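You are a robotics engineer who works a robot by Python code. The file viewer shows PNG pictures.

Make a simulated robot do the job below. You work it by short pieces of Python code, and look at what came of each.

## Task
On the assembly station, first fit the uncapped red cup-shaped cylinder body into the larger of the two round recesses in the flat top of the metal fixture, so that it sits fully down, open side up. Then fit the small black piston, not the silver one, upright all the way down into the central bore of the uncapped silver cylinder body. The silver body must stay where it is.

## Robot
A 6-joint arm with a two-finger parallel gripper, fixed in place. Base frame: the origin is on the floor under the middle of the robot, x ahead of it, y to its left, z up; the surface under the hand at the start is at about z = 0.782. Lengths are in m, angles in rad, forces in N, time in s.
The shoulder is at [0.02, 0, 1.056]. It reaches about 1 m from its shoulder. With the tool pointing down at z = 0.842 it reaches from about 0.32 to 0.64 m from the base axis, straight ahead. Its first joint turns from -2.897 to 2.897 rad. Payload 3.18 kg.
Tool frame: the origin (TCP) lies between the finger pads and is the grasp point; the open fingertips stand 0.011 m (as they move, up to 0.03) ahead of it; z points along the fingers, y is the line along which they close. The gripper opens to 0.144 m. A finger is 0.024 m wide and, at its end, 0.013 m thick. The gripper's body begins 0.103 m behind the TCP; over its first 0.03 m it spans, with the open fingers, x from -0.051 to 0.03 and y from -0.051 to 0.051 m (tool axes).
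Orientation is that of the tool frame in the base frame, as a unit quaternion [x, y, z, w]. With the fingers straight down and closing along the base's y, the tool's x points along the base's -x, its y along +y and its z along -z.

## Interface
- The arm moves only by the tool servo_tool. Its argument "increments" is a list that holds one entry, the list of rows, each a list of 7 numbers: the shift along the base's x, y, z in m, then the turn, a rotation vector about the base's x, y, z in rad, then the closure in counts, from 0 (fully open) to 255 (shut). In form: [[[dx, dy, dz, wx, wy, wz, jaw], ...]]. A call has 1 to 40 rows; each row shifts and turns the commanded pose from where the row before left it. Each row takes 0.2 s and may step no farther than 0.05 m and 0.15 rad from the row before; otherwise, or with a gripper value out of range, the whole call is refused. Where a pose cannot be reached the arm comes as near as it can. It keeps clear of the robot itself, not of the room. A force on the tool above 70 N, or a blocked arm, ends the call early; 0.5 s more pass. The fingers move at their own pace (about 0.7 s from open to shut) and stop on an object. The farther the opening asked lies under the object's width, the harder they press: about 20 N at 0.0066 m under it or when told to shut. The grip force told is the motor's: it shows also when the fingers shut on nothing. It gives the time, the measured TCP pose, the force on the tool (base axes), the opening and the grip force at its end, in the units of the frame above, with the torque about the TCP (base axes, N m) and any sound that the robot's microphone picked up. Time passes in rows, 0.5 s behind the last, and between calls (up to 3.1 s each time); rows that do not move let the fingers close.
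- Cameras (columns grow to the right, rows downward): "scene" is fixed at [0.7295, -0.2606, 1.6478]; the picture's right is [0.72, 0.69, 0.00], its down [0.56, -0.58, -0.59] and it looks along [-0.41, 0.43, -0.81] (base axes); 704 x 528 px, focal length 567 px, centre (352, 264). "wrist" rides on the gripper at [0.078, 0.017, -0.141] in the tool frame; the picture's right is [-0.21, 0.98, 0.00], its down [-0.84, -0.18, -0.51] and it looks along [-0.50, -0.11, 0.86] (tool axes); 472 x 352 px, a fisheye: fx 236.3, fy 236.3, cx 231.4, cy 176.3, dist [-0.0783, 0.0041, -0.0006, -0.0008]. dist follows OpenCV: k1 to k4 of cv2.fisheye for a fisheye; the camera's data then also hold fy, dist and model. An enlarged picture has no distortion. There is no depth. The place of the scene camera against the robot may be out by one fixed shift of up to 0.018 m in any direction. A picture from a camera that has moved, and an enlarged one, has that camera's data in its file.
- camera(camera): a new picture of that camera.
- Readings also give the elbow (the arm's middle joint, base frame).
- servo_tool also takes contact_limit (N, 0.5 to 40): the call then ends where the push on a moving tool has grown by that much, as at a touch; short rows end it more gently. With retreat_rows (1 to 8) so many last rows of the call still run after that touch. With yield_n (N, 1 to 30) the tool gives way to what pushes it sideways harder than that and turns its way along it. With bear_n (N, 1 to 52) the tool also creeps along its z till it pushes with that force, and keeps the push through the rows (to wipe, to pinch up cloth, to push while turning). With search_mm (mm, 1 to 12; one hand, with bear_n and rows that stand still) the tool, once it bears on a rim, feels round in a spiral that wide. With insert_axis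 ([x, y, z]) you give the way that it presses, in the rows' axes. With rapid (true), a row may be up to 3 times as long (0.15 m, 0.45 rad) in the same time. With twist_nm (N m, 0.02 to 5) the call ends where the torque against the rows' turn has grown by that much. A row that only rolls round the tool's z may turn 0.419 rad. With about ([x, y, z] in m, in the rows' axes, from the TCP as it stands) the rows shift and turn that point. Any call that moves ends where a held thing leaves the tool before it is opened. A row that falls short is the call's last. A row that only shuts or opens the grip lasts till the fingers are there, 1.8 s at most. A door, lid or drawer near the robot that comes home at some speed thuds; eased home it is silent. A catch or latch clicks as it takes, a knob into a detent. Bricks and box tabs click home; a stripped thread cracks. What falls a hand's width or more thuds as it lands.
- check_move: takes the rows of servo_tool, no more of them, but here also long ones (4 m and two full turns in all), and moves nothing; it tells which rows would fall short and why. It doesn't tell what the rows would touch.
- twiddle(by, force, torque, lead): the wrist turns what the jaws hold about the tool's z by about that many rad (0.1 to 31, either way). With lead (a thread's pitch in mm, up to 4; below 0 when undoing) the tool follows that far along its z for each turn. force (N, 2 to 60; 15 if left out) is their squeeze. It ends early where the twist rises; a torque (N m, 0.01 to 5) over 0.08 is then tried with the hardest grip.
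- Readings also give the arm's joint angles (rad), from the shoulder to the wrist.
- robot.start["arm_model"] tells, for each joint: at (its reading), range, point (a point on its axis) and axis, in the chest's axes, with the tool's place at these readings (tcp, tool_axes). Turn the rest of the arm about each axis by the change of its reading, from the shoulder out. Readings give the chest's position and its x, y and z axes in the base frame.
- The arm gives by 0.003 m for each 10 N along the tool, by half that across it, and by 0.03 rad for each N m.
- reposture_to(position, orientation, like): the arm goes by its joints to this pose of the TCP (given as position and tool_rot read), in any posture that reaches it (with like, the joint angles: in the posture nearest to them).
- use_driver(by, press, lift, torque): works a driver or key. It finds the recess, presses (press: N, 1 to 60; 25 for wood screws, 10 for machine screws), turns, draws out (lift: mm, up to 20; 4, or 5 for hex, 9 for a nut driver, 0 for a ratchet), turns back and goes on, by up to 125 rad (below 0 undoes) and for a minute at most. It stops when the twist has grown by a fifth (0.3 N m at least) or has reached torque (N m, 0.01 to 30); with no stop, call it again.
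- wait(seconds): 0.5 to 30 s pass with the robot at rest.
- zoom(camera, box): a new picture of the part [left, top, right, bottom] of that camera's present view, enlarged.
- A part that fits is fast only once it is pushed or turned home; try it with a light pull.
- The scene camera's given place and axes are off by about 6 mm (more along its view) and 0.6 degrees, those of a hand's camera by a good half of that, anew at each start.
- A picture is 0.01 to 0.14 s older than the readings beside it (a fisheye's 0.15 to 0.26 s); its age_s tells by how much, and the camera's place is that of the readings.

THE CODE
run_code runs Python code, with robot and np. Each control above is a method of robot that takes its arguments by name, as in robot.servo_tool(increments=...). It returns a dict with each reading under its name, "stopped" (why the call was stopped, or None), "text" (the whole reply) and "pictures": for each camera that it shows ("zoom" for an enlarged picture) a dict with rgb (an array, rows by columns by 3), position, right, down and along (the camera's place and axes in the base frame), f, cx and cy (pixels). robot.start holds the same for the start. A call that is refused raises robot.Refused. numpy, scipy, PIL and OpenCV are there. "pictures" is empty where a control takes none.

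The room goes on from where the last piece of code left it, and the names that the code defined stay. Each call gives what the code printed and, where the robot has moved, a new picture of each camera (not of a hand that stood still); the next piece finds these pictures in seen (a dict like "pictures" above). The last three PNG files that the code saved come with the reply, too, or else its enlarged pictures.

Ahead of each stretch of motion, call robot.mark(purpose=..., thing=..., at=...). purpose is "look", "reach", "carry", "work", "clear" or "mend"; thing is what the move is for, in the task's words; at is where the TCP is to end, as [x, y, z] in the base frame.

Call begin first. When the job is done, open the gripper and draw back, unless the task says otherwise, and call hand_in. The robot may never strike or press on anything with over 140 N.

Request:
begin()

```text
The code runs in /workdir/runs/start0.
clock: 0.0
position: [0.4313, 0.0786, 0.9572]
tool_rot: [0.001, 1.0, 0.0, 0.0]
ft_force: [0.0, 0.4, 0.3]
moment: [0.01, 0.0, -0.03]
grip_width: 0.1435
grip_force: 0.0
joint angles: [-0.188, 0.281, 0.0, 2.039, 0.0, 0.822, 0.188]
elbow: [0.1635, 0.0269, 1.4234]
chest position: [0.0001, 0.0003, 1.0557]
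chest axes: [[1.0, 0.0, 0.0], [0.0, 1.0, 0.0], [0.0, 0.0, 1.0]]
at 0 s; pictures: scene, wrist
```

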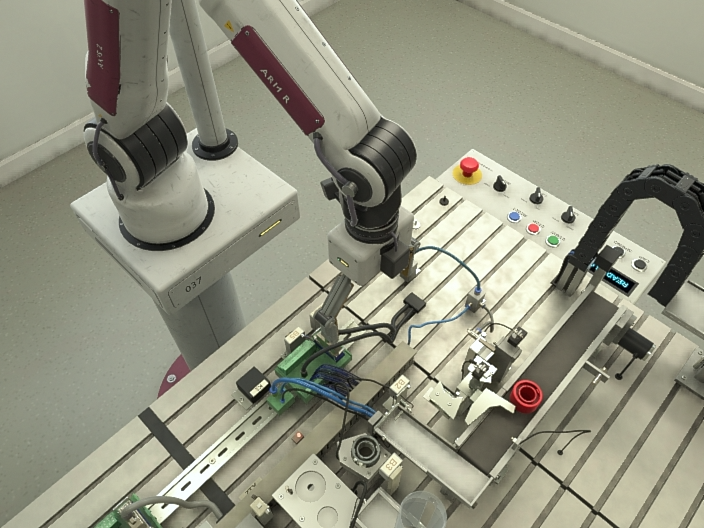

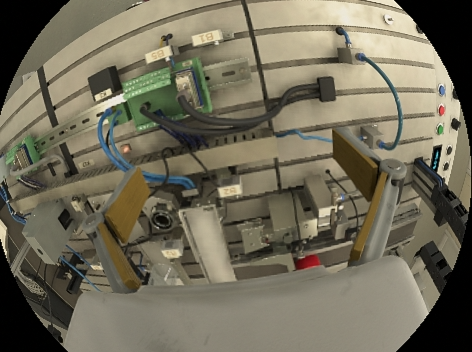

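```python
from PIL import Image
print(robot.start.keys())
print(robot.start['arm_model'])
for k,v in robot.start['pictures'].items():
    print(k,{a:b for a,b in v.items() if a!='rgb'})
def zs(cam,box,name):
    r=robot.zoom(camera=cam,box=box)
    p=r['pictures']['zoom']
    Image.fromarray(p['rgb']).save(name)
    print(p['rgb'].shape,{a:b for a,b in p.items() if a!='rgb'})
    return p
z1=zs('scene',[260,400,430,528],'a.png')
z2=zs('scene',[420,320,590,448],'b.png')
z3=zs('scene',[380,150,550,278],'c.png')
```

```text
dict_keys(['stopped', 'text', 'clock', 'position', 'tool_rot', 'ft_force', 'moment', 'grip_width', 'grip_force', 'joint angles', 'elbow', 'chest position', 'chest axes', 'pictures', 'arm_model'])
{'at': [-0.1878, 0.2817, 0.0, 2.03785, 0.0, 0.82205, 0.1878], 'range': [[-2.86234, 2.86234], [-1.46608, 2.05949], [0.0, 0.0], [0.03491, 2.56563], [-2.86234, 2.86234], [-2.00713, 0.95993], [-3.00197, 3.00197]], 'point': [[0.02, 0.0, -0.1684], [0.02, 0.0, 0.0], [0.0522, 0.0061, 0.1134], [0.1636, 0.0273, 0.3673], [0.2667, 0.0469, 0.3221], [0.4314, 0.0782, 0.1663], [0.4314, 0.0782, 0.0963]], 'axis': [[0.0, 0.0, -1.0], [-0.1867, 0.9824, 0.0], [0.0, 0.0, 0.0], [-0.1867, 0.9824, 0.0], [0.7197, 0.1368, -0.6807], [-0.1867, 0.9824, 0.0], [0.0, 0.0, -1.0]], 'slides': [False, False, False, False, False, False, False], 'tcp': [0.4314, 0.0782, -0.0997], 'tool_axes': [[-1.0, 0.0, 0.0], [0.0, 1.0, 0.0], [0.0, 0.0, -1.0]]}
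scene {'position': array([ 0.7295, -0.2606,  1.6478]), 'right': array([0.7245, 0.6892, 0.    ]), 'down': array([ 0.5556, -0.5841, -0.5918]), 'along': array([-0.4079,  0.4288, -0.8061]), 'f': 566.6, 'cx': 352.0, 'cy': 264.0, 'age_s': 0.08}
wrist {'position': array([0.3546, 0.0954, 1.0982]), 'right': array([2.075e-01, 9.782e-01, 6.000e-04]), 'down': array([ 0.8426, -0.1791,  0.5078]), 'along': array([ 0.4968, -0.1049, -0.8615]), 'f': 236.3, 'cx': 231.4, 'cy': 176.3, 'fy': 236.3, 'dist': array([-0.0783,  0.0041, -0.0006, -0.0008]), 'model': 'fisheye', 'age_s': 0.209}
(528, 704, 3) {'position': array([ 0.7295, -0.2606,  1.6478]), 'right': array([0.7245, 0.6892, 0.    ]), 'down': array([ 0.5556, -0.5841, -0.5918]), 'along': array([-0.4079,  0.4288, -0.8061]), 'f': 2337.3, 'cx': 380.9, 'cy': -561.0, 'age_s': 0.08}
(528, 704, 3) {'position': array([ 0.7295, -0.2606,  1.6478]), 'right': array([0.7245, 0.6892, 0.    ]), 'down': array([ 0.5556, -0.5841, -0.5918]), 'along': array([-0.4079,  0.4288, -0.8061]), 'f': 2337.3, 'cx': -279.1, 'cy': -231.0, 'age_s': 0.08}
(528, 704, 3) {'position': array([ 0.7295, -0.2606,  1.6478]), 'right': array([0.7245, 0.6892, 0.    ]), 'down': array([ 0.5556, -0.5841, -0.5918]), 'along': array([-0.4079,  0.4288, -0.8061]), 'f': 2337.3, 'cx': -114.1, 'cy': 470.2, 'age_s': 0.08}
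at 0 s; pictures: a.png, b.png, c.png
```

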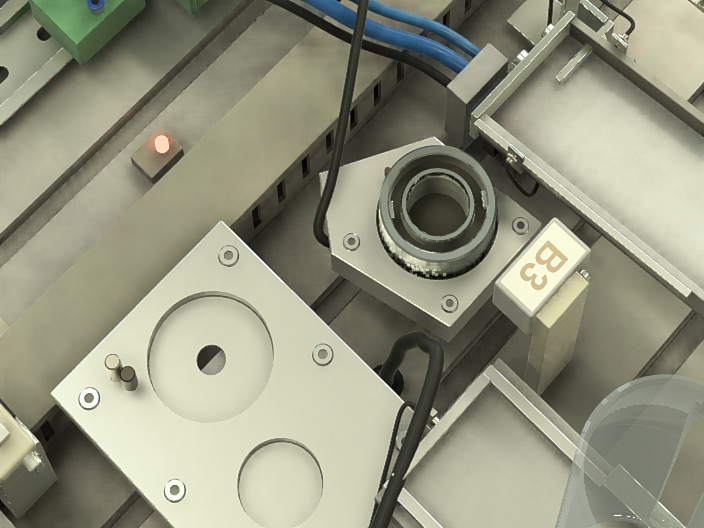

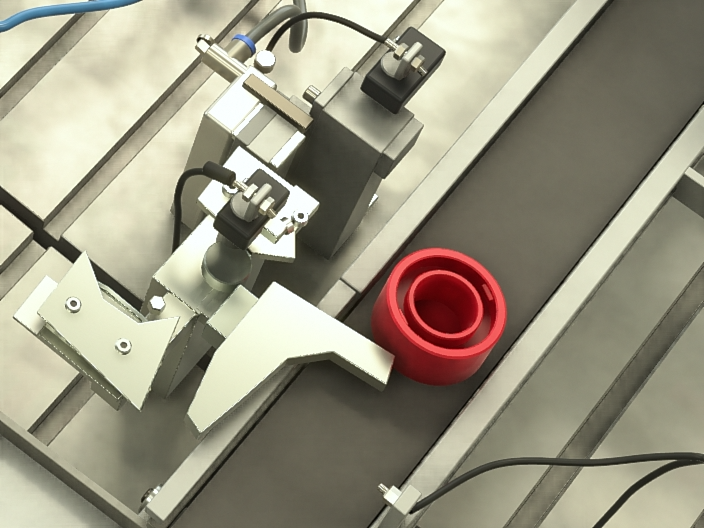

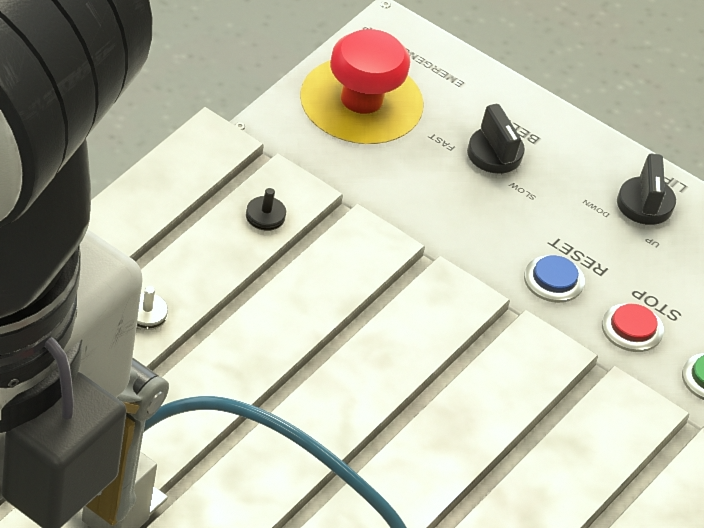

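```python
z4=zs('scene',[400,175,488,241],'a.png')
z5=zs('scene',[270,445,358,511],'b.png')
z6=zs('scene',[325,420,413,486],'c.png')
```

```text
(528, 704, 3) {'position': array([ 0.7295, -0.2606,  1.6478]), 'right': array([0.7245, 0.6892, 0.    ]), 'down': array([ 0.5556, -0.5841, -0.5918]), 'along': array([-0.4079,  0.4288, -0.8061]), 'f': 4532.9, 'cx': -384.0, 'cy': 712.0, 'age_s': 0.08}
(528, 704, 3) {'position': array([ 0.7295, -0.2606,  1.6478]), 'right': array([0.7245, 0.6892, 0.    ]), 'down': array([ 0.5556, -0.5841, -0.5918]), 'along': array([-0.4079,  0.4288, -0.8061]), 'f': 4532.9, 'cx': 656.0, 'cy': -1448.0, 'age_s': 0.08}
(528, 704, 3) {'position': array([ 0.7295, -0.2606,  1.6478]), 'right': array([0.7245, 0.6892, 0.    ]), 'down': array([ 0.5556, -0.5841, -0.5918]), 'along': array([-0.4079,  0.4288, -0.8061]), 'f': 4532.9, 'cx': 216.0, 'cy': -1248.0, 'age_s': 0.08}
at 0 s; pictures: a.png, b.png, c.png
```

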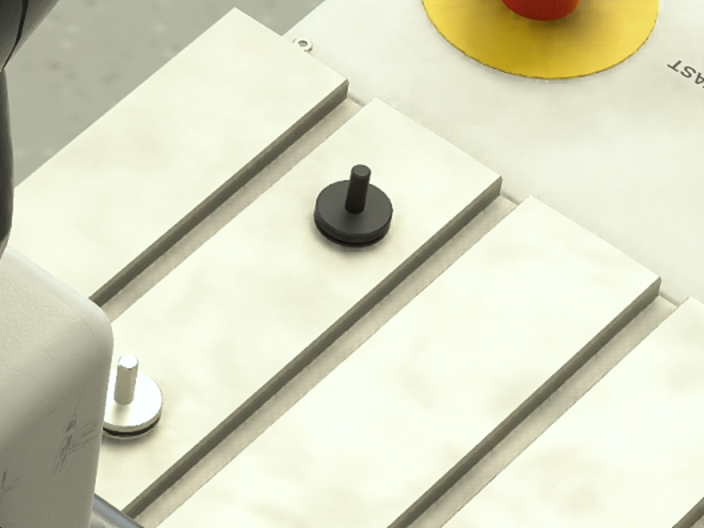

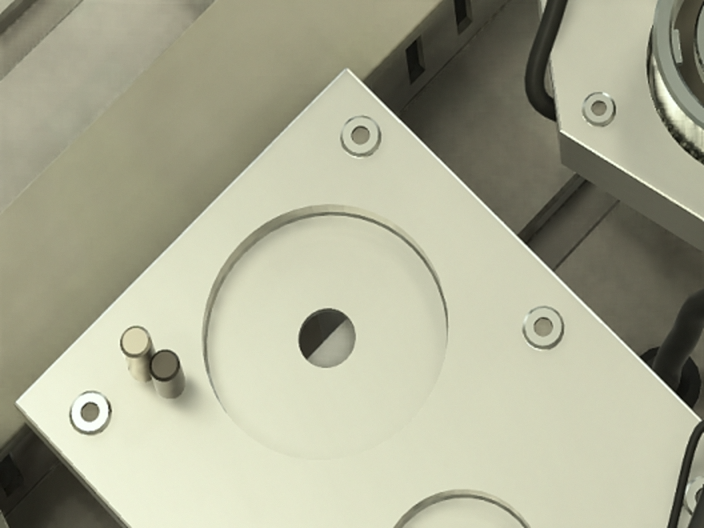

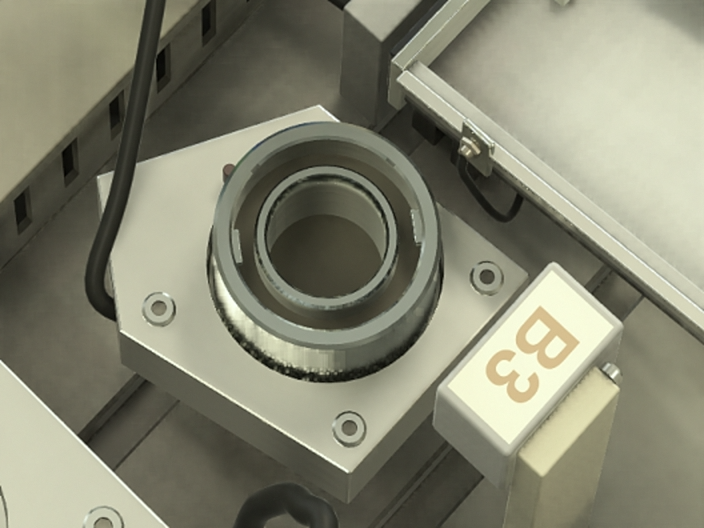

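```python
w1=zs('wrist',[110,180,230,270],'a.png')
w2=zs('wrist',[250,200,370,290],'b.png')
w3=zs('wrist',[350,0,470,90],'c.png')
```

```text
(472, 472, 3) {'position': array([0.3546, 0.0954, 1.0982]), 'right': array([2.075e-01, 9.782e-01, 6.000e-04]), 'down': array([ 0.8426, -0.1791,  0.5078]), 'along': array([ 0.4968, -0.1049, -0.8615]), 'f': 756.3, 'cx': 476.4, 'cy': 46.1, 'age_s': 0.209}
(472, 472, 3) {'position': array([0.3546, 0.0954, 1.0982]), 'right': array([2.075e-01, 9.782e-01, 6.000e-04]), 'down': array([ 0.8426, -0.1791,  0.5078]), 'along': array([ 0.4968, -0.1049, -0.8615]), 'f': 662.9, 'cx': -52.9, 'cy': -13.0, 'age_s': 0.209}
(472, 472, 3) {'position': array([0.3546, 0.0954, 1.0982]), 'right': array([2.075e-01, 9.782e-01, 6.000e-04]), 'down': array([ 0.8426, -0.1791,  0.5078]), 'along': array([ 0.4968, -0.1049, -0.8615]), 'f': 276.8, 'cx': -121.7, 'cy': 593.3, 'age_s': 0.209}
at 0 s; pictures: a.png, b.png, c.png
```

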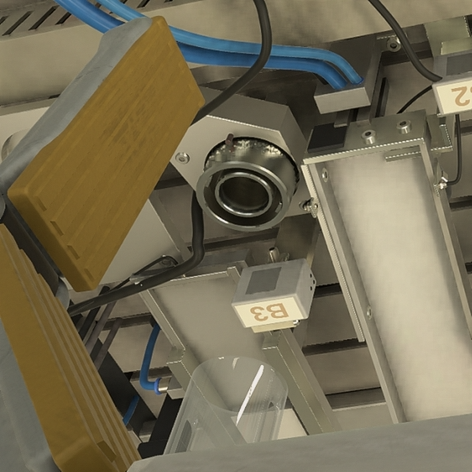

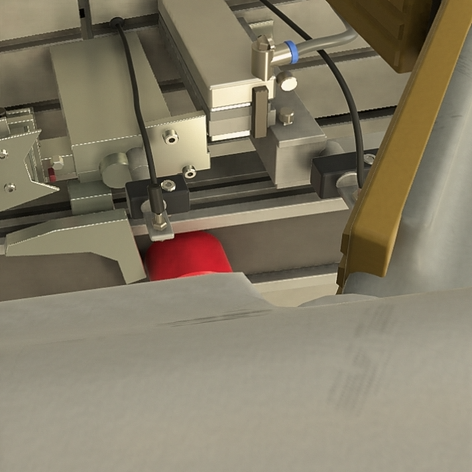

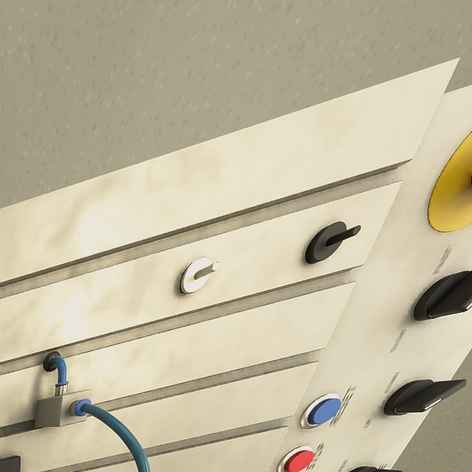

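```python
import cv2
from scipy.spatial.transform import Rotation as Rot
np.set_printoptions(precision=4,suppress=True,linewidth=160)
def ray(p,u,v):
    if p.get('model')=='fisheye':
        K=np.array([[p['f'],0,p['cx']],[0,p['fy'],p['cy']],[0,0,1]])
        x,y=cv2.fisheye.undistortPoints(np.array([[[u,v]]],float),K,np.array(p['dist']))[0,0]
    else:
        x=(u-p['cx'])/p['f'];y=(v-p['cy'])/p['f']
    d=np.array(p['along'])+x*np.array(p['right'])+y*np.array(p['down'])
    return np.array(p['position']),d/np.linalg.norm(d)
def onz(p,u,v,z):
    o,d=ray(p,u,v);return o+d*(z-o[2])/d[2]
def tri(*rs):
    A=np.zeros((3,3));b=np.zeros(3)
    for o,d in rs:
        M=np.eye(3)-np.outer(d,d);A+=M;b+=M@o
    x=np.linalg.solve(A,b)
    return x,[ (np.eye(3)-np.outer(d,d))@(x-o) for o,d in rs]
def proj(p,X):
    X=np.atleast_2d(X)-p['position']
    c=np.c_[X@p['right'],X@p['down'],X@p['along']]
    if p.get('model')=='fisheye':
        r=np.hypot(c[:,0],c[:,1]);th=np.arctan2(r,c[:,2]);k=p['dist']
        td=th*(1+k[0]*th**2+k[1]*th**4+k[2]*th**6+k[3]*th**8)
        return np.c_[p['cx']+p['f']*td*c[:,0]/r,p['cy']+p['f']*td*c[:,1]/r]
    return np.c_[p['cx']+p['f']*c[:,0]/c[:,2],p['cy']+p['f']*c[:,1]/c[:,2]]
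print('blk tip',tri(ray(z4,360,171),ray(w3,357,229)))
print('blk base',tri(ray(z4,354,208),ray(w3,328,241)))
print('sil tip',tri(ray(z4,128,362),ray(w3,216,266)))
print('corner',tri(ray(z4,235,8),ray(w3,459,58)))
print('corner2',tri(ray(z4,349,80),ray(w3,412,158)))
print('silver body',tri(ray(z6,327,236),ray(w1,243,196)))
print('screw',tri(ray(z6,159,308),ray(w1,182,157)))
print('B3',tri(ray(z6,531,362),ray(w1,270,311)))
for z in [0.782,0.82,0.85,0.88]:
    print(z,'red',onz(z2,446,303,z),np.linalg.norm(onz(z2,385,303,z)-onz(z2,507,303,z)),'recess',onz(z5,325,332,z),np.linalg.norm(onz(z5,202,332,z)-onz(z5,449,332,z)),'silver',onz(z6,327,236,z),np.linalg.norm(onz(z6,213,236,z)-onz(z6,440,236,z)))
```

```text
blk tip (array([0.3058, 0.4661, 0.7811]), [array([-0.0031,  0.0028,  0.0038]), array([ 0.0031, -0.0028, -0.0038])])
blk base (array([0.305 , 0.4688, 0.7636]), [array([-0.0028,  0.0028,  0.0036]), array([ 0.0028, -0.0028, -0.0036])])
sil tip (array([0.3017, 0.3798, 0.7723]), [array([-0.0016,  0.003 ,  0.0029]), array([ 0.0016, -0.003 , -0.0029])])
corner (array([0.2342, 0.5036, 0.7647]), [array([-0.0043,  0.002 ,  0.0041]), array([ 0.0043, -0.002 , -0.0041])])
corner2 (array([0.2724, 0.5073, 0.7609]), [array([-0.0038,  0.0025,  0.004 ]), array([ 0.0038, -0.0025, -0.004 ])])
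silver body (array([ 0.5603, -0.0552,  0.838 ]), [array([-0.0006, -0.0007, -0.0001]), array([0.0006, 0.0007, 0.0001])])
screw (array([ 0.5438, -0.0822,  0.8236]), [array([-0.0009, -0.001 , -0.    ]), array([0.0009, 0.001 , 0.    ])])
B3 (array([ 0.606 , -0.0531,  0.8645]), [array([-0., -0., -0.]), array([0., 0., 0.])])
0.782 red [0.6778 0.2077 0.782 ] 0.04800747922758697 recess [ 0.5272 -0.1363  0.782 ] 0.04542692872935319 silver [ 0.5492 -0.0403  0.782 ] 0.043362249093096925
0.82 red [0.6801 0.1872 0.82  ] 0.04590042885723777 recess [ 0.5361 -0.1417  0.82  ] 0.04343313883363203 silver [ 0.5571 -0.0499  0.82  ] 0.04145907807722986
0.85 red [0.6819 0.1709 0.85  ] 0.04423696803854116 recess [ 0.5431 -0.1461  0.85  ] 0.041859094179115194 silver [ 0.5633 -0.0576  0.85  ] 0.03995657464365063
0.88 red [0.6837 0.1547 0.88  ] 0.04257350721984432 recess [ 0.5501 -0.1504  0.88  ] 0.04028504952459854 silver [ 0.5696 -0.0652  0.88  ] 0.038454071210071356
at 0 s; pictures: none, as the robot has not moved
```

```python
z7=zs('scene',[280,200,460,370],'a.png')
z8=zs('scene',[483,362,571,428],'b.png')
z9=zs('scene',[440,150,704,400],'c.png')
```

```text
(528, 704, 3) {'position': array([ 0.7295, -0.2606,  1.6478]), 'right': array([0.7245, 0.6892, 0.    ]), 'down': array([ 0.5556, -0.5841, -0.5918]), 'along': array([-0.4079,  0.4288, -0.8061]), 'f': 1759.8, 'cx': 296.1, 'cy': 198.8, 'age_s': 0.08}
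(528, 704, 3) {'position': array([ 0.7295, -0.2606,  1.6478]), 'right': array([0.7245, 0.6892, 0.    ]), 'down': array([ 0.5556, -0.5841, -0.5918]), 'along': array([-0.4079,  0.4288, -0.8061]), 'f': 4532.9, 'cx': -1048.0, 'cy': -784.0, 'age_s': 0.08}
(528, 704, 3) {'position': array([ 0.7295, -0.2606,  1.6478]), 'right': array([0.7245, 0.6892, 0.    ]), 'down': array([ 0.5556, -0.5841, -0.5918]), 'along': array([-0.4079,  0.4288, -0.8061]), 'f': 1196.7, 'cx': -39.4, 'cy': 240.8, 'age_s': 0.08}
at 0 s; pictures: a.png, b.png, c.png
```

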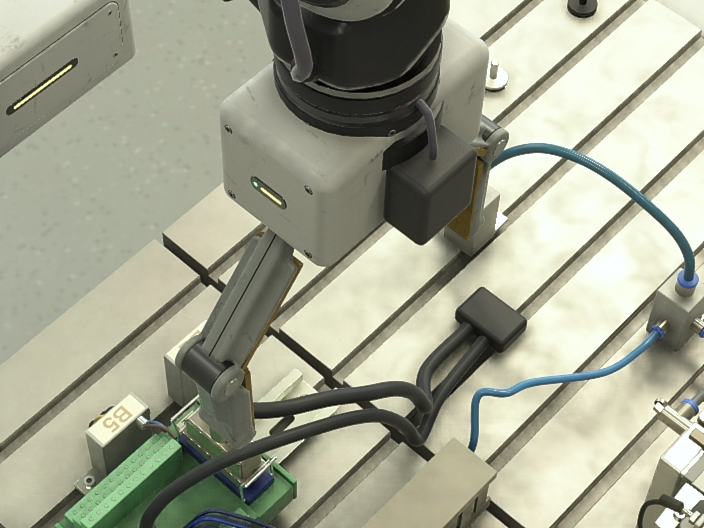

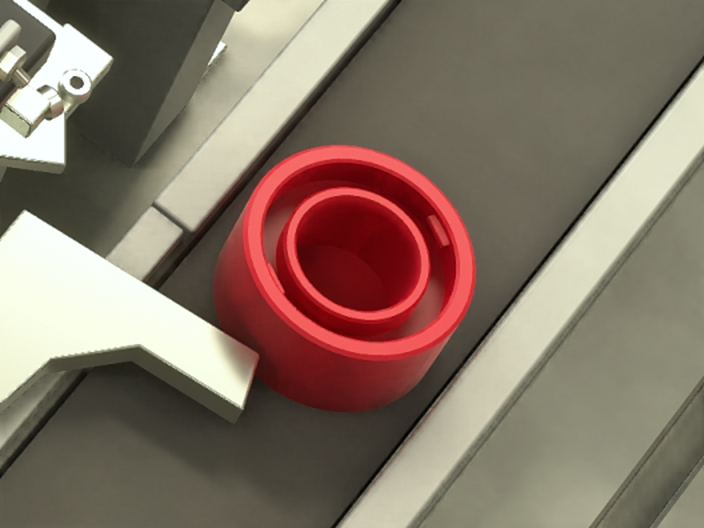

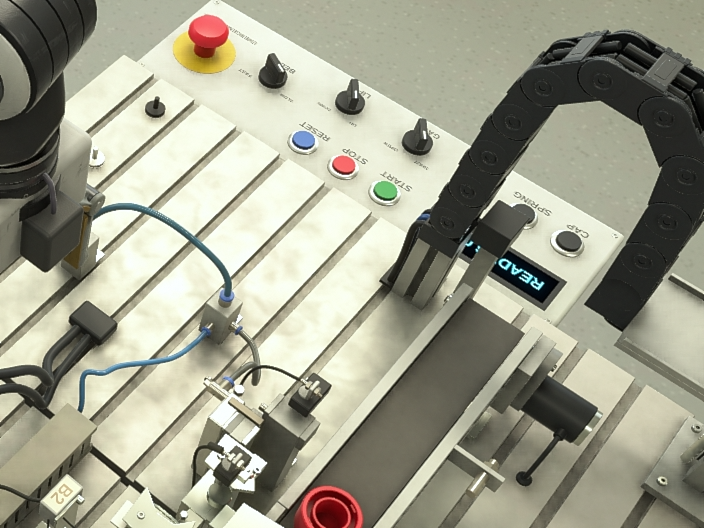

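```python
w4=zs('wrist',[60,130,260,330],'a.png')
w5=zs('wrist',[230,100,430,300],'b.png')
w6=zs('wrist',[130,20,330,220],'c.png')
```

```text
(472, 472, 3) {'position': array([0.3546, 0.0954, 1.0982]), 'right': array([0.2075, 0.9782, 0.0006]), 'down': array([ 0.8426, -0.1791,  0.5078]), 'along': array([ 0.4968, -0.1049, -0.8615]), 'f': 315.3, 'cx': 424.6, 'cy': 86.8, 'age_s': 0.209}
(472, 472, 3) {'position': array([0.3546, 0.0954, 1.0982]), 'right': array([0.2075, 0.9782, 0.0006]), 'down': array([ 0.8426, -0.1791,  0.5078]), 'along': array([ 0.4968, -0.1049, -0.8615]), 'f': 290.8, 'cx': 1.8, 'cy': 165.4, 'age_s': 0.209}
(472, 472, 3) {'position': array([0.3546, 0.0954, 1.0982]), 'right': array([0.2075, 0.9782, 0.0006]), 'down': array([ 0.8426, -0.1791,  0.5078]), 'along': array([ 0.4968, -0.1049, -0.8615]), 'f': 401.8, 'cx': 239.9, 'cy': 380.1, 'age_s': 0.209}
at 0 s; pictures: a.png, b.png, c.png
```

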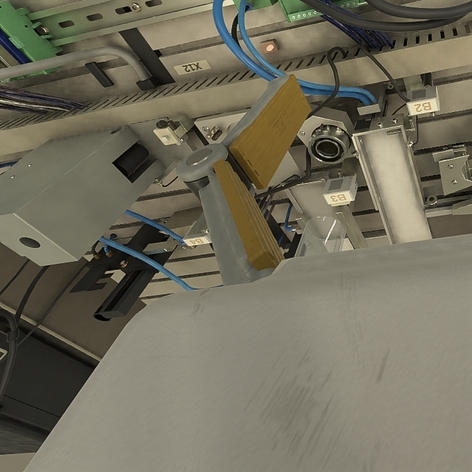

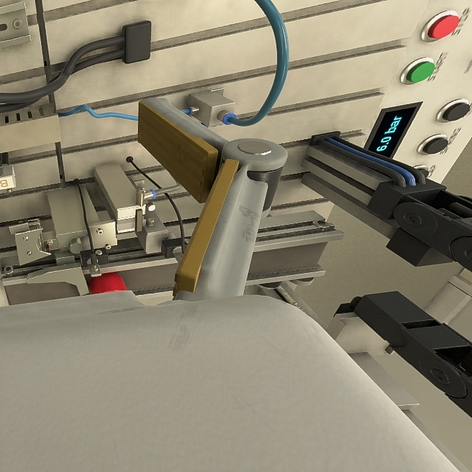

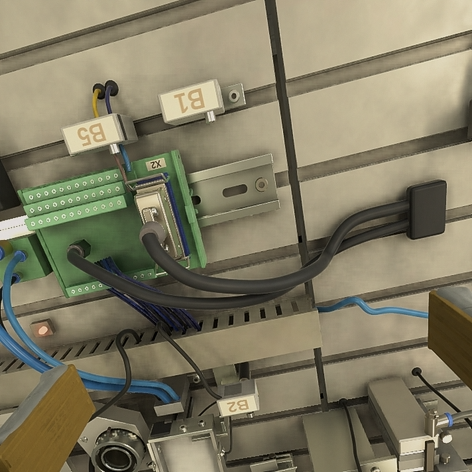

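```python
z10=zs('scene',[415,350,525,440],'a.png')
w7=zs('wrist',[230,190,310,270],'b.png')
w8=zs('wrist',[290,170,370,250],'c.png')
```

```text
(528, 704, 3) {'position': array([ 0.7295, -0.2606,  1.6478]), 'right': array([0.7245, 0.6892, 0.    ]), 'down': array([ 0.5556, -0.5841, -0.5918]), 'along': array([-0.4079,  0.4288, -0.8061]), 'f': 3324.1, 'cx': -340.3, 'cy': -504.5, 'age_s': 0.08}
(472, 472, 3) {'position': array([0.3546, 0.0954, 1.0982]), 'right': array([0.2075, 0.9782, 0.0006]), 'down': array([ 0.8426, -0.1791,  0.5078]), 'along': array([ 0.4968, -0.1049, -0.8615]), 'f': 1211.0, 'cx': 12.2, 'cy': -70.2, 'age_s': 0.209}
(472, 472, 3) {'position': array([0.3546, 0.0954, 1.0982]), 'right': array([0.2075, 0.9782, 0.0006]), 'down': array([ 0.8426, -0.1791,  0.5078]), 'along': array([ 0.4968, -0.1049, -0.8615]), 'f': 998.2, 'cx': -254.5, 'cy': 58.4, 'age_s': 0.209}
at 0 s; pictures: a.png, b.png, c.png
```

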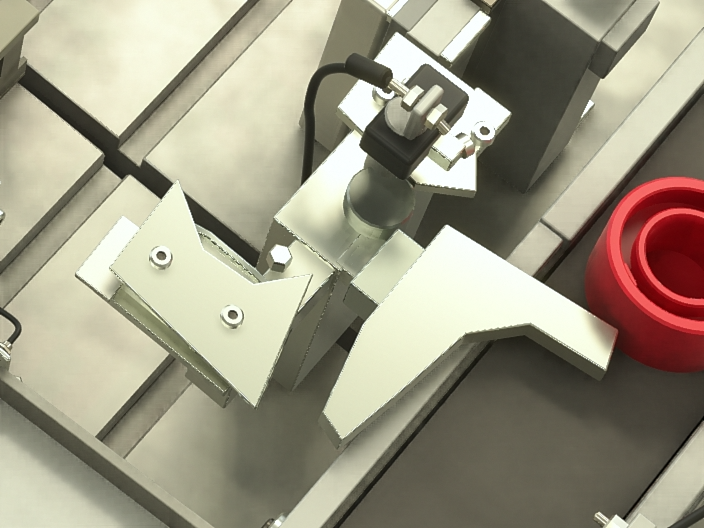

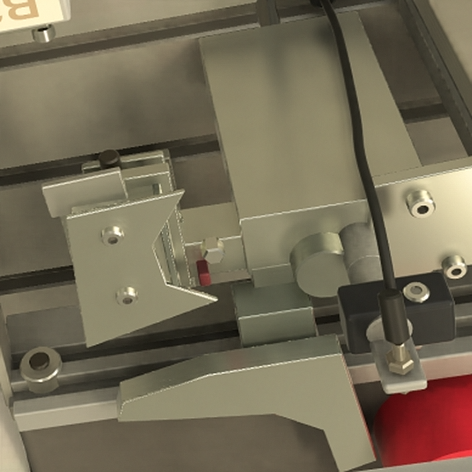

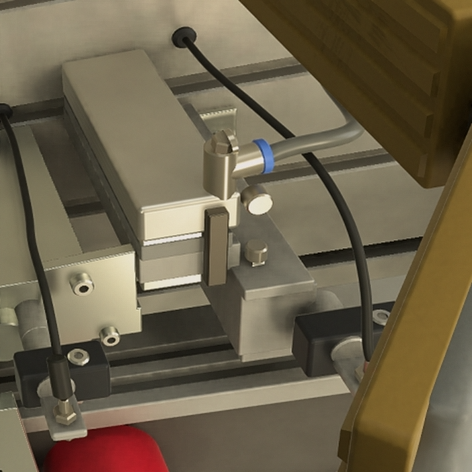

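```python
z11=zs('scene',[350,360,460,450],'a.png')
w9=zs('wrist',[170,160,250,240],'b.png')
z12=zs('scene',[440,280,550,370],'c.png')
```

```text
(528, 704, 3) {'position': array([ 0.7295, -0.2606,  1.6478]), 'right': array([0.7245, 0.6892, 0.    ]), 'down': array([ 0.5556, -0.5841, -0.5918]), 'along': array([-0.4079,  0.4288, -0.8061]), 'f': 3324.1, 'cx': 41.1, 'cy': -563.2, 'age_s': 0.08}
(472, 472, 3) {'position': array([0.3546, 0.0954, 1.0982]), 'right': array([0.2075, 0.9782, 0.0006]), 'down': array([ 0.8426, -0.1791,  0.5078]), 'along': array([ 0.4968, -0.1049, -0.8615]), 'f': 1321.3, 'cx': 364.4, 'cy': 93.8, 'age_s': 0.209}
(528, 704, 3) {'position': array([ 0.7295, -0.2606,  1.6478]), 'right': array([0.7245, 0.6892, 0.    ]), 'down': array([ 0.5556, -0.5841, -0.5918]), 'along': array([-0.4079,  0.4288, -0.8061]), 'f': 3324.1, 'cx': -486.9, 'cy': -93.9, 'age_s': 0.08}
at 0 s; pictures: a.png, b.png, c.png
```

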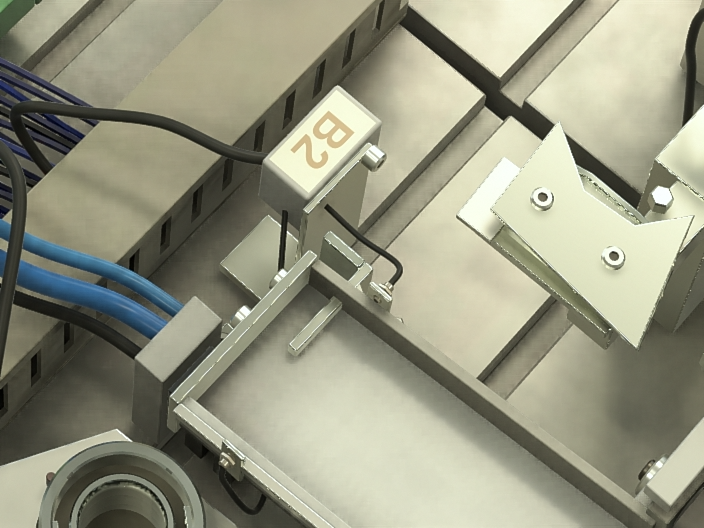

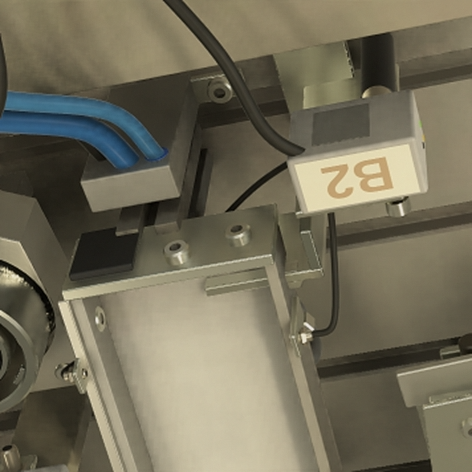

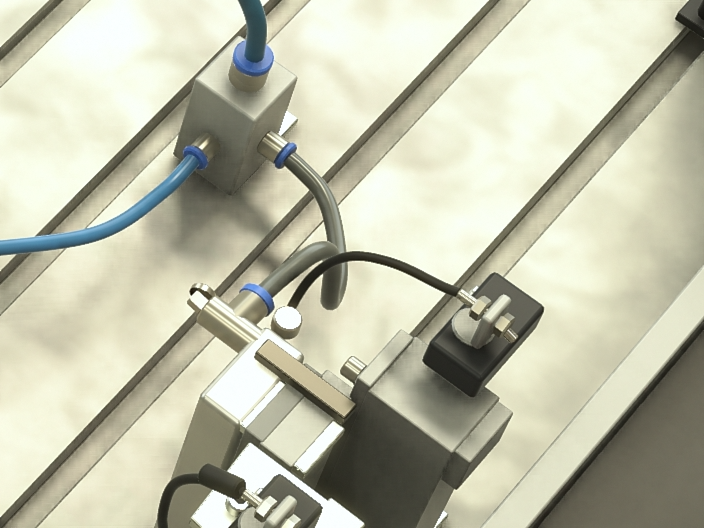

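```python
C={
'screwA':(z10,161,256,w7,112,238),
'screwB':(z10,232,315,w7,127,298),
'plate_tip1':(z10,178,180,w7,185,191),
'plate_tip2':(z10,312,275,w7,217,300),
'plate_c':(z10,257,407,w7,88,347),
'arm_corner':(z10,446,225,w7,339,354),
'arm_knee':(z10,529,323,w7,324,430),
'arm_knee2':(z10,467,333,w7,274,414),
'arm_tail':(z10,342,441,w7,119,420),
'arm_tip':(z10,618,329,w7,374,462),
'screwC':(z10,484,131,w7,456,271),
'hex':(z10,281,256,w7,213,254),
'knob':(z12,287,319,w8,259,204),
'B2':(z11,323,139,w9,358,180),
'chute_c':(z11,171,397,w9,63,291),
}
for k,c in C.items():
    x,r=tri(ray(*c[:3]),ray(*c[3:]));print(k,x,np.linalg.norm(r[0])*2)
print('nut sensor',tri(ray(z10,436,115),ray(w7,401,362)))
print('sensor blk',tri(ray(z10,429,63),ray(w7,447,285)))
from scipy.optimize import least_squares
def circfit(P):
    A=np.c_[2*P[:,:2],np.ones(len(P))];b=(P[:,:2]**2).sum(1)
    s=np.linalg.lstsq(A,b,rcond=None)[0];r=np.sqrt(s[2]+s[0]**2+s[1]**2)
    return s[:2],2*r,np.std(np.linalg.norm(P[:,:2]-s[:2],axis=1))
pts=[(340,145),(243,225),(476,275),(380,356),(280,310),(440,192),(280,163),(450,331)]
for z in [0.83,0.85,0.87,0.89]:
    print(z,circfit(np.array([onz(z8,*p,z) for p in pts])))
```

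```text
screwA [0.587  0.0724 0.8641] 0.0015496346281057697
screwB [0.6095 0.0725 0.8643] 0.0020476312296926285
plate_tip1 [0.5769 0.0931 0.8614] 0.002349879227055218
plate_tip2 [0.6173 0.096  0.8623] 0.002995223667594825
plate_c [0.6282 0.0585 0.8628] 0.0018994896433679079
arm_corner [0.6347 0.1258 0.8714] 0.0033331431769809505
arm_knee [0.6647 0.1188 0.8721] 0.004083751207594067
arm_knee2 [0.6552 0.1059 0.872 ] 0.0033681197919932554
arm_tail [0.6494 0.0627 0.8716] 0.0027974314165275013
arm_tip [0.6813 0.132  0.8728] 0.003686337727002875
screwC [0.6248 0.1614 0.8574] 0.0042190820691445615
hex [0.6074 0.0975 0.8551] 0.002251757001428202
knob [0.5764 0.207  0.8565] 0.004844091766622122
B2 [0.5295 0.0569 0.8351] 0.00010744003581714434
chute_c [ 0.5471 -0.0226  0.8358] 0.001228510514691121
nut sensor (array([0.6179, 0.1385, 0.8902]), [array([0.0003, 0.0012, 0.0006]), array([-0.0003, -0.0012, -0.0006])])
sensor blk (array([0.6063, 0.1544, 0.8787]), [array([0.0001, 0.0006, 0.0003]), array([-0.0001, -0.0006, -0.0003])])
0.83 (array([0.6806, 0.1823]), np.float64(0.04319354826654885), np.float64(0.00027052403008608257))
0.85 (array([0.6818, 0.1715]), np.float64(0.042137213019157016), np.float64(0.00026390813304312966))
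0.87 (array([0.683 , 0.1607]), np.float64(0.041080877771737107), np.float64(0.0002572922360002098))
0.89 (array([0.6842, 0.1498]), np.float64(0.04002454252431879), np.float64(0.0002506763389572493))
at 0 s; pictures: none, as the robot has not moved
```

```python
R0=Rot.from_matrix(np.diag([-1.,1,-1]))
def ori(yaw=0,lean=0):
    # lean>0: fingers point outward (+x before yaw)
    return Rot.from_rotvec([0,0,yaw])*Rot.from_rotvec([0,-lean,0])*R0
cur_p=np.array(robot.start['position']);cur_R=Rot.from_quat(robot.start['tool_rot'])
def chk(p,R,jaw=0):
    w=(R*cur_R.inv()).as_rotvec()
    r=robot.check_move(increments=[[list(map(float,np.array(p)-cur_p))+list(map(float,w))+[jaw]]])
    return r['text']
for lean in [0,0.05,0.1,0.15,0.2,0.25]:
    print(lean,chk([0.684,0.153,0.905],ori(0.22,lean)))
    print(lean,'high',chk([0.675,0.151,0.96],ori(0.22,lean)))
print(chk([0.55,-0.15,0.95],ori(0,0)))
print(chk([0.305,0.467,0.80],ori(0.9,0)))
AM=robot.start['arm_model']
def fk(q):
    p=np.array(AM['tcp']);R=np.array(AM['tool_axes']).T
    pts=[np.array(a) for a in AM['point']]
    for i in range(6,-1,-1):
        ax=np.array(AM['axis'][i]);Q=Rot.from_rotvec(ax*(q[i]-AM['at'][i])).as_matrix();o=np.array(AM['point'][i])
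        p=o+Q@(p-o);R=Q@R
        for j in range(i+1,7): pts[j]=o+Q@(pts[j]-o)
    off=np.array([0,0,1.0557])
    return p+off,R,np.array(pts)+off
def ik(p,R,q0=None):
    q0=np.array(AM['at'] if q0 is None else q0)
    def f(q):
        a,B,_=fk(q);return np.r_[a-p,0.3*Rot.from_matrix(B@R.as_matrix().T).as_rotvec(),q[2]]
    s=least_squares(f,q0);return s.x,s.cost
for lean in [0,0.1,0.15,0.2]:
    for z in [0.905,0.96]:
        print(lean,z,ik(np.array([0.684,0.153,z]),ori(0.22,lean)))
```

```text
0 would fall short: row 1 (row 1: joint 5 at its end (1 is at the shoulder); short by 0.114 m and 0.087 rad; no clear posture reaches the last pose from here; it does with the tool turned by [0.227, -0.14, 0.0] rad about the base axes)
0 high would fall short: row 1 (row 1: joint 5 at its end (1 is at the shoulder); short by 0.146 m and 0.122 rad; no clear posture reaches the last pose from here; it does with the tool turned by [0.052, -0.262, 0.0] rad about the base axes)
0.05 would fall short: row 1 (row 1: joint 5 at its end (1 is at the shoulder); short by 0.082 m and 0.07 rad; no clear posture reaches the last pose from here; it does with the tool turned by [-0.262, -0.052, -0.017] rad about the base axes)
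0.05 high would fall short: row 1 (row 1: joint 5 at its end (1 is at the shoulder); short by 0.12 m and 0.105 rad; no clear posture reaches the last pose from here; it does with the tool turned by [-0.262, -0.052, -0.017] rad about the base axes)
0.1 would fall short: row 1 (row 1: joint 5 at its end (1 is at the shoulder); short by 0.046 m and 0.035 rad; no clear posture reaches the last pose from here; it does with the tool turned by [-0.262, -0.052, -0.017] rad about the base axes)
0.1 high would fall short: row 1 (row 1: joint 5 at its end (1 is at the shoulder); short by 0.095 m and 0.105 rad; no clear posture reaches the last pose from here; it does with the tool turned by [-0.262, -0.052, -0.017] rad about the base axes)
0.15 every row is in reach
0.15 high would fall short: row 1 (row 1: joint 5 at its end (1 is at the shoulder); short by 0.044 m and 0.035 rad; no clear posture reaches the last pose from here; it does with the tool turned by [-0.244, -0.052, -0.035] rad about the base axes)
0.2 every row is in reach
0.2 high every row is in reach
0.25 every row is in reach
0.25 high every row is in reach
would fall short: row 1 (row 1: joint 5 at its end (1 is at the shoulder); short by 0.022 m and 0.0 rad; no clear posture reaches the last pose from here; it does with the tool turned by [-0.262, 0.0, 0.0] rad about the base axes)
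every row is in reach
0 0.905 (array([-0.2264,  0.9891, -0.    ,  0.8999,  0.    ,  1.2526,  0.0064]), np.float64(1.4427271865817227e-23))
0 0.96 (array([-0.2264,  0.9567,  0.    ,  0.8017, -0.    ,  1.3832,  0.0064]), np.float64(2.0791733323092104e-22))
0.1 0.905 (array([-0.2267,  0.8982,  0.    ,  1.0894, -0.0008,  1.054 ,  0.007 ]), np.float64(3.895146742724498e-29))
0.1 0.96 (array([-0.2267,  0.8534, -0.    ,  1.0113, -0.0007,  1.1768,  0.0069]), np.float64(2.555652265206746e-29))
0.15 0.905 (array([-0.2268,  0.8601,  0.    ,  1.1715, -0.0012,  0.96  ,  0.0075]), np.float64(5.702411338351231e-17))
0.15 0.96 (array([-0.2268,  0.8109, -0.    ,  1.0996, -0.0012,  1.0812,  0.0073]), np.float64(1.7835514674859722e-17))
0.2 0.905 (array([-0.227 ,  0.8259, -0.    ,  1.2476, -0.0018,  0.8681,  0.008 ]), np.float64(3.642765219558503e-18))
0.2 0.96 (array([-0.227 ,  0.7726, -0.    ,  1.1807, -0.0017,  0.9884,  0.0078]), np.float64(5.809633945941543e-19))
at 0 s; pictures: scene, wrist
```

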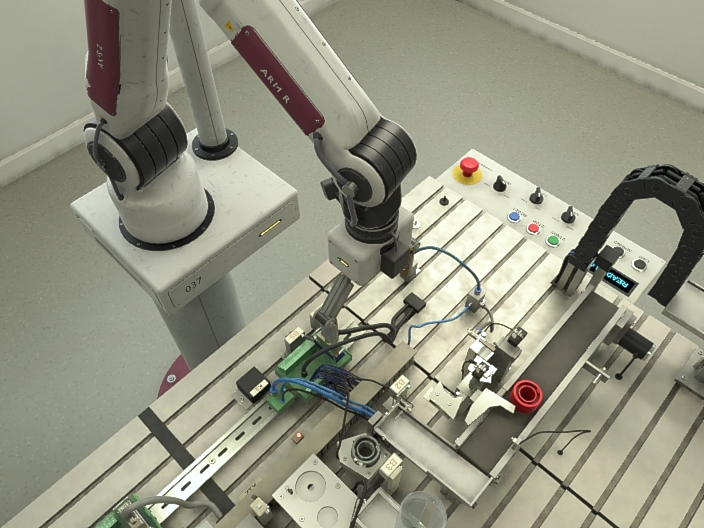

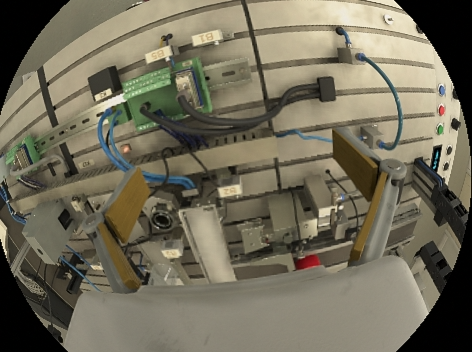

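```python
for yaw,lean in [(0.65,0.25),(0.65,0.28),(0.7,0.3)]:
    for p in [[0.68,0.15,0.895],[0.675,0.146,0.97],[0.61,0.0,0.99],[0.545,-0.15,0.97]]:
        print(yaw,lean,p,ik(np.array(p),ori(yaw,lean))[0],chk(p,ori(yaw,lean))[:40])
z13=zs('scene',[340,440,460,528],'a.png')
z14=zs('scene',[170,420,314,528],'b.png')
w10=zs('wrist',[10,170,130,290],'c.png')
```

```text
0.65 0.25 [0.68, 0.15, 0.895] [-0.1793  0.812   0.      1.3176  0.1579  0.7945 -0.5691] every row is in reach
0.65 0.25 [0.675, 0.146, 0.97] [-0.1744  0.7189  0.      1.2614  0.1405  0.9428 -0.5458] every row is in reach
0.65 0.25 [0.61, 0.0, 0.99] [ 0.074   0.5146 -0.      1.5686  0.2141  0.8807 -0.8459] every row is in reach
0.65 0.25 [0.545, -0.15, 0.97] [ 0.382   0.4683 -0.      1.7139  0.2866  0.8498 -1.2101] every row is in reach
0.65 0.28 [0.68, 0.15, 0.895] [-0.1736  0.7973  0.      1.3541  0.1872  0.7488 -0.5983] every row is in reach
0.65 0.28 [0.675, 0.146, 0.97] [-0.1685  0.702  -0.      1.2998  0.1645  0.8969 -0.5686] every row is in reach
0.65 0.28 [0.61, 0.0, 0.99] [ 0.0836  0.5032 -0.      1.5951  0.2492  0.8484 -0.8805] every row is in reach
0.65 0.28 [0.545, -0.15, 0.97] [ 0.3951  0.4621 -0.      1.7315  0.3292  0.8322 -1.2537] every row is in reach
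0.7 0.3 [0.68, 0.15, 0.895] [-0.1641  0.7928 -0.      1.3683  0.2273  0.7335 -0.6862] every row is in reach
0.7 0.3 [0.675, 0.146, 0.97] [-0.1589  0.6964 -0.      1.3151  0.1987  0.8807 -0.6486] every row is in reach
0.7 0.3 [0.61, 0.0, 0.99] [ 0.0953  0.5023  0.      1.6016  0.286   0.8451 -0.9652] every row is in reach
0.7 0.3 [0.545, -0.15, 0.97] [ 0.4075  0.4661  0.      1.7299  0.3623  0.8417 -1.3363] every row is in reach
(528, 704, 3) {'position': array([ 0.7295, -0.2606,  1.6478]), 'right': array([0.7245, 0.6892, 0.    ]), 'down': array([ 0.5556, -0.5841, -0.5918]), 'along': array([-0.4079,  0.4288, -0.8061]), 'f': 3324.1, 'cx': 70.4, 'cy': -1020.8, 'age_s': 0.08}
(528, 704, 3) {'position': array([ 0.7295, -0.2606,  1.6478]), 'right': array([0.7245, 0.6892, 0.    ]), 'down': array([ 0.5556, -0.5841, -0.5918]), 'along': array([-0.4079,  0.4288, -0.8061]), 'f': 2770.1, 'cx': 889.8, 'cy': -762.7, 'age_s': 0.08}
(472, 472, 3) {'position': array([0.3546, 0.0954, 1.0982]), 'right': array([0.2075, 0.9782, 0.0006]), 'down': array([ 0.8426, -0.1791,  0.5078]), 'along': array([ 0.4968, -0.1049, -0.8615]), 'f': 215.5, 'cx': 462.0, 'cy': 9.7, 'age_s': 0.209}
at 0 s; pictures: scene, wrist, a.png, b.png, c.png
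```

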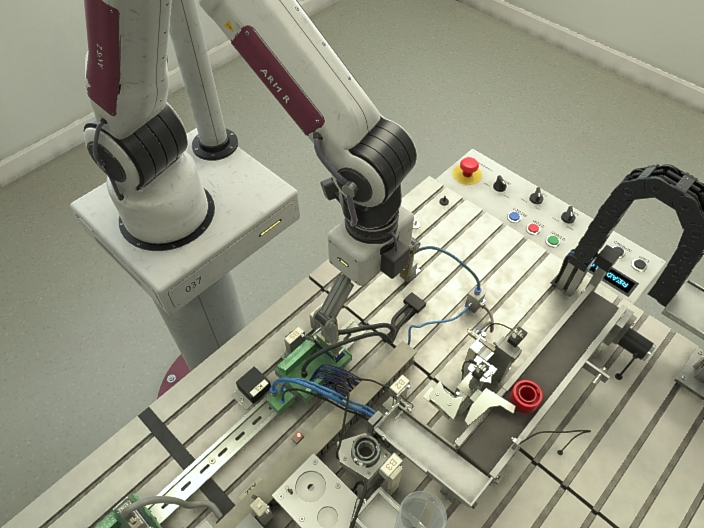

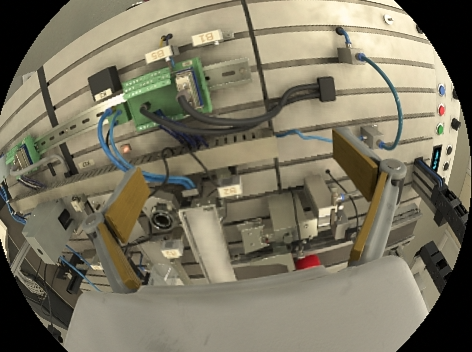

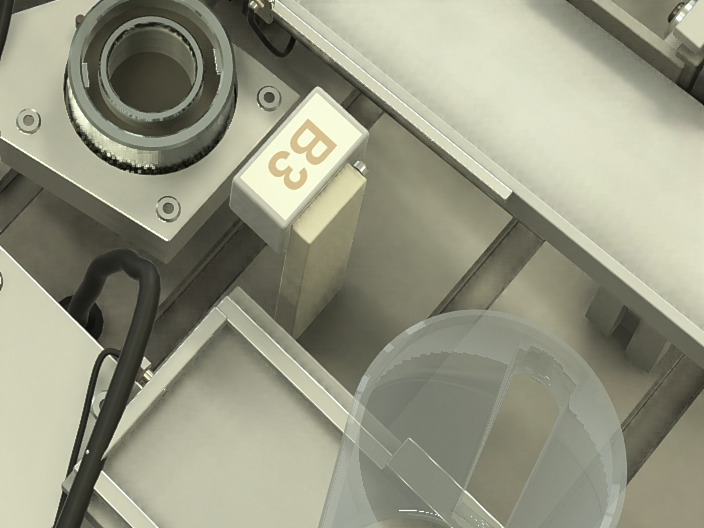

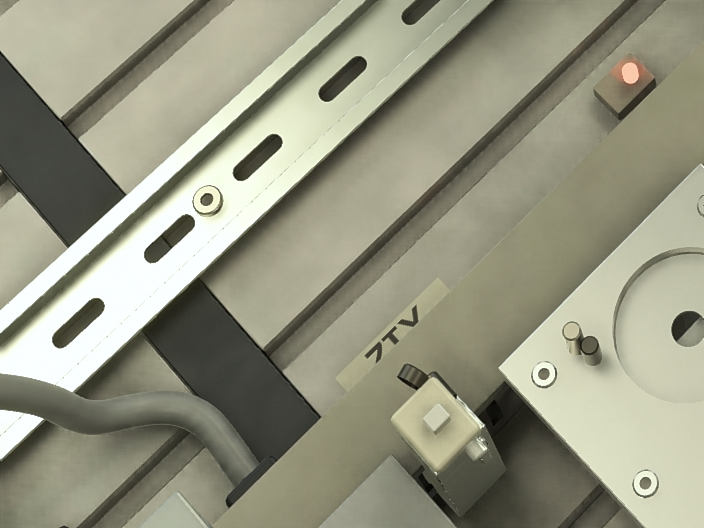

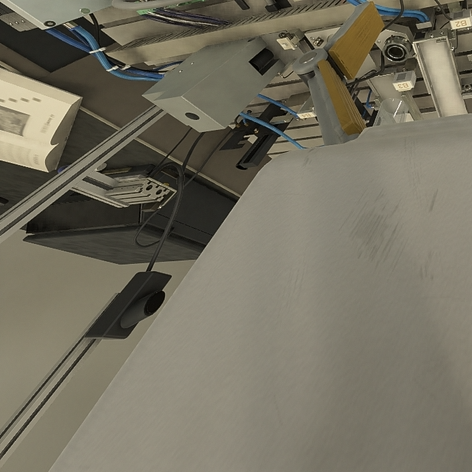

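```python
print('tube top',tri(ray(z13,492,445),ray(w1,235,470)))
print('tube?',tri(ray(z13,492,445),ray(w1,243,395)))
for z in [0.85,0.9,0.95,1.0]:
    X=onz(z13,492,445,z);print(z,X,np.linalg.norm(onz(z13,357,445,z)-onz(z13,627,445,z)),proj(w1,X),proj(w4,X))
for uv in [(143,95),(165,77),(228,125),(200,132),(258,38)]:
    print(uv,ray(w10,*uv)[1],tri(ray(z14,177,493),ray(w10,*uv)),tri(ray(z14,393,457),ray(w10,*uv)))
for uv in [(155,303),(95,335),(165,110),(0,232),(10,460)]:
    print(uv,ray(w10,*uv)[1])
print('cable',tri(ray(z11,18,110),ray(w6,160,335)))
w11=zs('wrist',[130,230,210,310],'a.png')
w12=zs('wrist',[20,180,110,270],'b.png')
w13=zs('wrist',[40,250,120,330],'c.png')
```

```text
tube top (array([ 0.6764, -0.0829,  0.8954]), [array([-0.0031, -0.0044, -0.0009]), array([0.0031, 0.0044, 0.0009])])
tube? (array([ 0.6707, -0.0799,  0.8636]), [array([-0.0067, -0.009 , -0.0017]), array([0.0067, 0.009 , 0.0017])])
0.85 [ 0.6764 -0.0672  0.85  ] 0.06072563710037277 [[297.4673 383.3442]] [[350.0033 227.3965]]
0.9 [ 0.6797 -0.0793  0.9   ] 0.05691981878122175 [[252.957  487.4642]] [[331.4471 270.8039]]
0.95 [ 0.6831 -0.0915  0.95  ] 0.053114000462070786 [[196.9339 618.5154]] [[308.0911 325.4389]]
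1.0 [ 0.6864 -0.1036  1.    ] 0.049308182142919856 [[124.2676 788.4988]] [[277.7967 396.3046]]
(143, 95) [ 0.2859 -0.8875 -0.3615] (array([ 0.4893, -0.2755,  0.9404]), [array([-0.0133, -0.006 ,  0.0043]), array([ 0.0133,  0.006 , -0.0043])]) (array([ 0.5012, -0.2428,  0.9462]), [array([-0.0331, -0.0141,  0.0085]), array([ 0.0331,  0.0141, -0.0085])])
(165, 77) [ 0.2738 -0.8717 -0.4065] (array([ 0.4843, -0.2751,  0.9191]), [array([-0.0117, -0.0054,  0.0038]), array([ 0.0117,  0.0054, -0.0038])]) (array([ 0.4969, -0.2416,  0.9263]), [array([-0.0321, -0.0139,  0.0082]), array([ 0.0321,  0.0139, -0.0082])])
(228, 125) [ 0.46   -0.8043 -0.3761] (array([ 0.5276, -0.2551,  0.9473]), [array([ 0.0194,  0.0141, -0.0064]), array([-0.0194, -0.0141,  0.0064])]) (array([ 0.5382, -0.2283,  0.9475]), [array([ 0.0011,  0.0008, -0.0003]), array([-0.0011, -0.0008,  0.0003])])
(200, 132) [ 0.4319 -0.8341 -0.343 ] (array([ 0.5231, -0.2612,  0.9587]), [array([ 0.012 ,  0.0079, -0.0039]), array([-0.012 , -0.0079,  0.0039])]) (array([ 0.5335, -0.2336,  0.9597]), [array([-0.0065, -0.004 ,  0.0016]), array([ 0.0065,  0.004 , -0.0016])])
(258, 38) [ 0.2971 -0.7623 -0.575 ] (array([ 0.4819, -0.2641,  0.8353]), [array([ 0.0103,  0.0066, -0.0034]), array([-0.0103, -0.0066,  0.0034])]) (array([ 0.4961, -0.231 ,  0.844 ]), [array([-0.0116, -0.0067,  0.0029]), array([ 0.0116,  0.0067, -0.0029])])
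(155, 303) [ 0.6101 -0.7885 -0.0775]
(95, 335) [ 0.5694 -0.8212 -0.0386]
(165, 110) [ 0.3416 -0.8704 -0.3546]
(0, 232) [ 0.3569 -0.9249 -0.1313]
(10, 460) [ 0.5831 -0.8099  0.0635]
cable (array([0.4623, 0.0117, 0.8237]), [array([0.0002, 0.0002, 0.    ]), array([-0.0002, -0.0002, -0.    ])])
(472, 472, 3) {'position': array([0.3546, 0.0954, 1.0982]), 'right': array([0.2075, 0.9782, 0.0006]), 'down': array([ 0.8426, -0.1791,  0.5078]), 'along': array([ 0.4968, -0.1049, -0.8615]), 'f': 950.9, 'cx': 542.8, 'cy': -221.8, 'age_s': 0.209}
(472, 472, 3) {'position': array([0.3546, 0.0954, 1.0982]), 'right': array([0.2075, 0.9782, 0.0006]), 'down': array([ 0.8426, -0.1791,  0.5078]), 'along': array([ 0.4968, -0.1049, -0.8615]), 'f': 430.0, 'cx': 720.8, 'cy': 72.2, 'age_s': 0.209}
(472, 472, 3) {'position': array([0.3546, 0.0954, 1.0982]), 'right': array([0.2075, 0.9782, 0.0006]), 'down': array([ 0.8426, -0.1791,  0.5078]), 'along': array([ 0.4968, -0.1049, -0.8615]), 'f': 264.8, 'cx': 567.7, 'cy': -96.0, 'age_s': 0.209}
at 0 s; pictures: a.png, b.png, c.png
```

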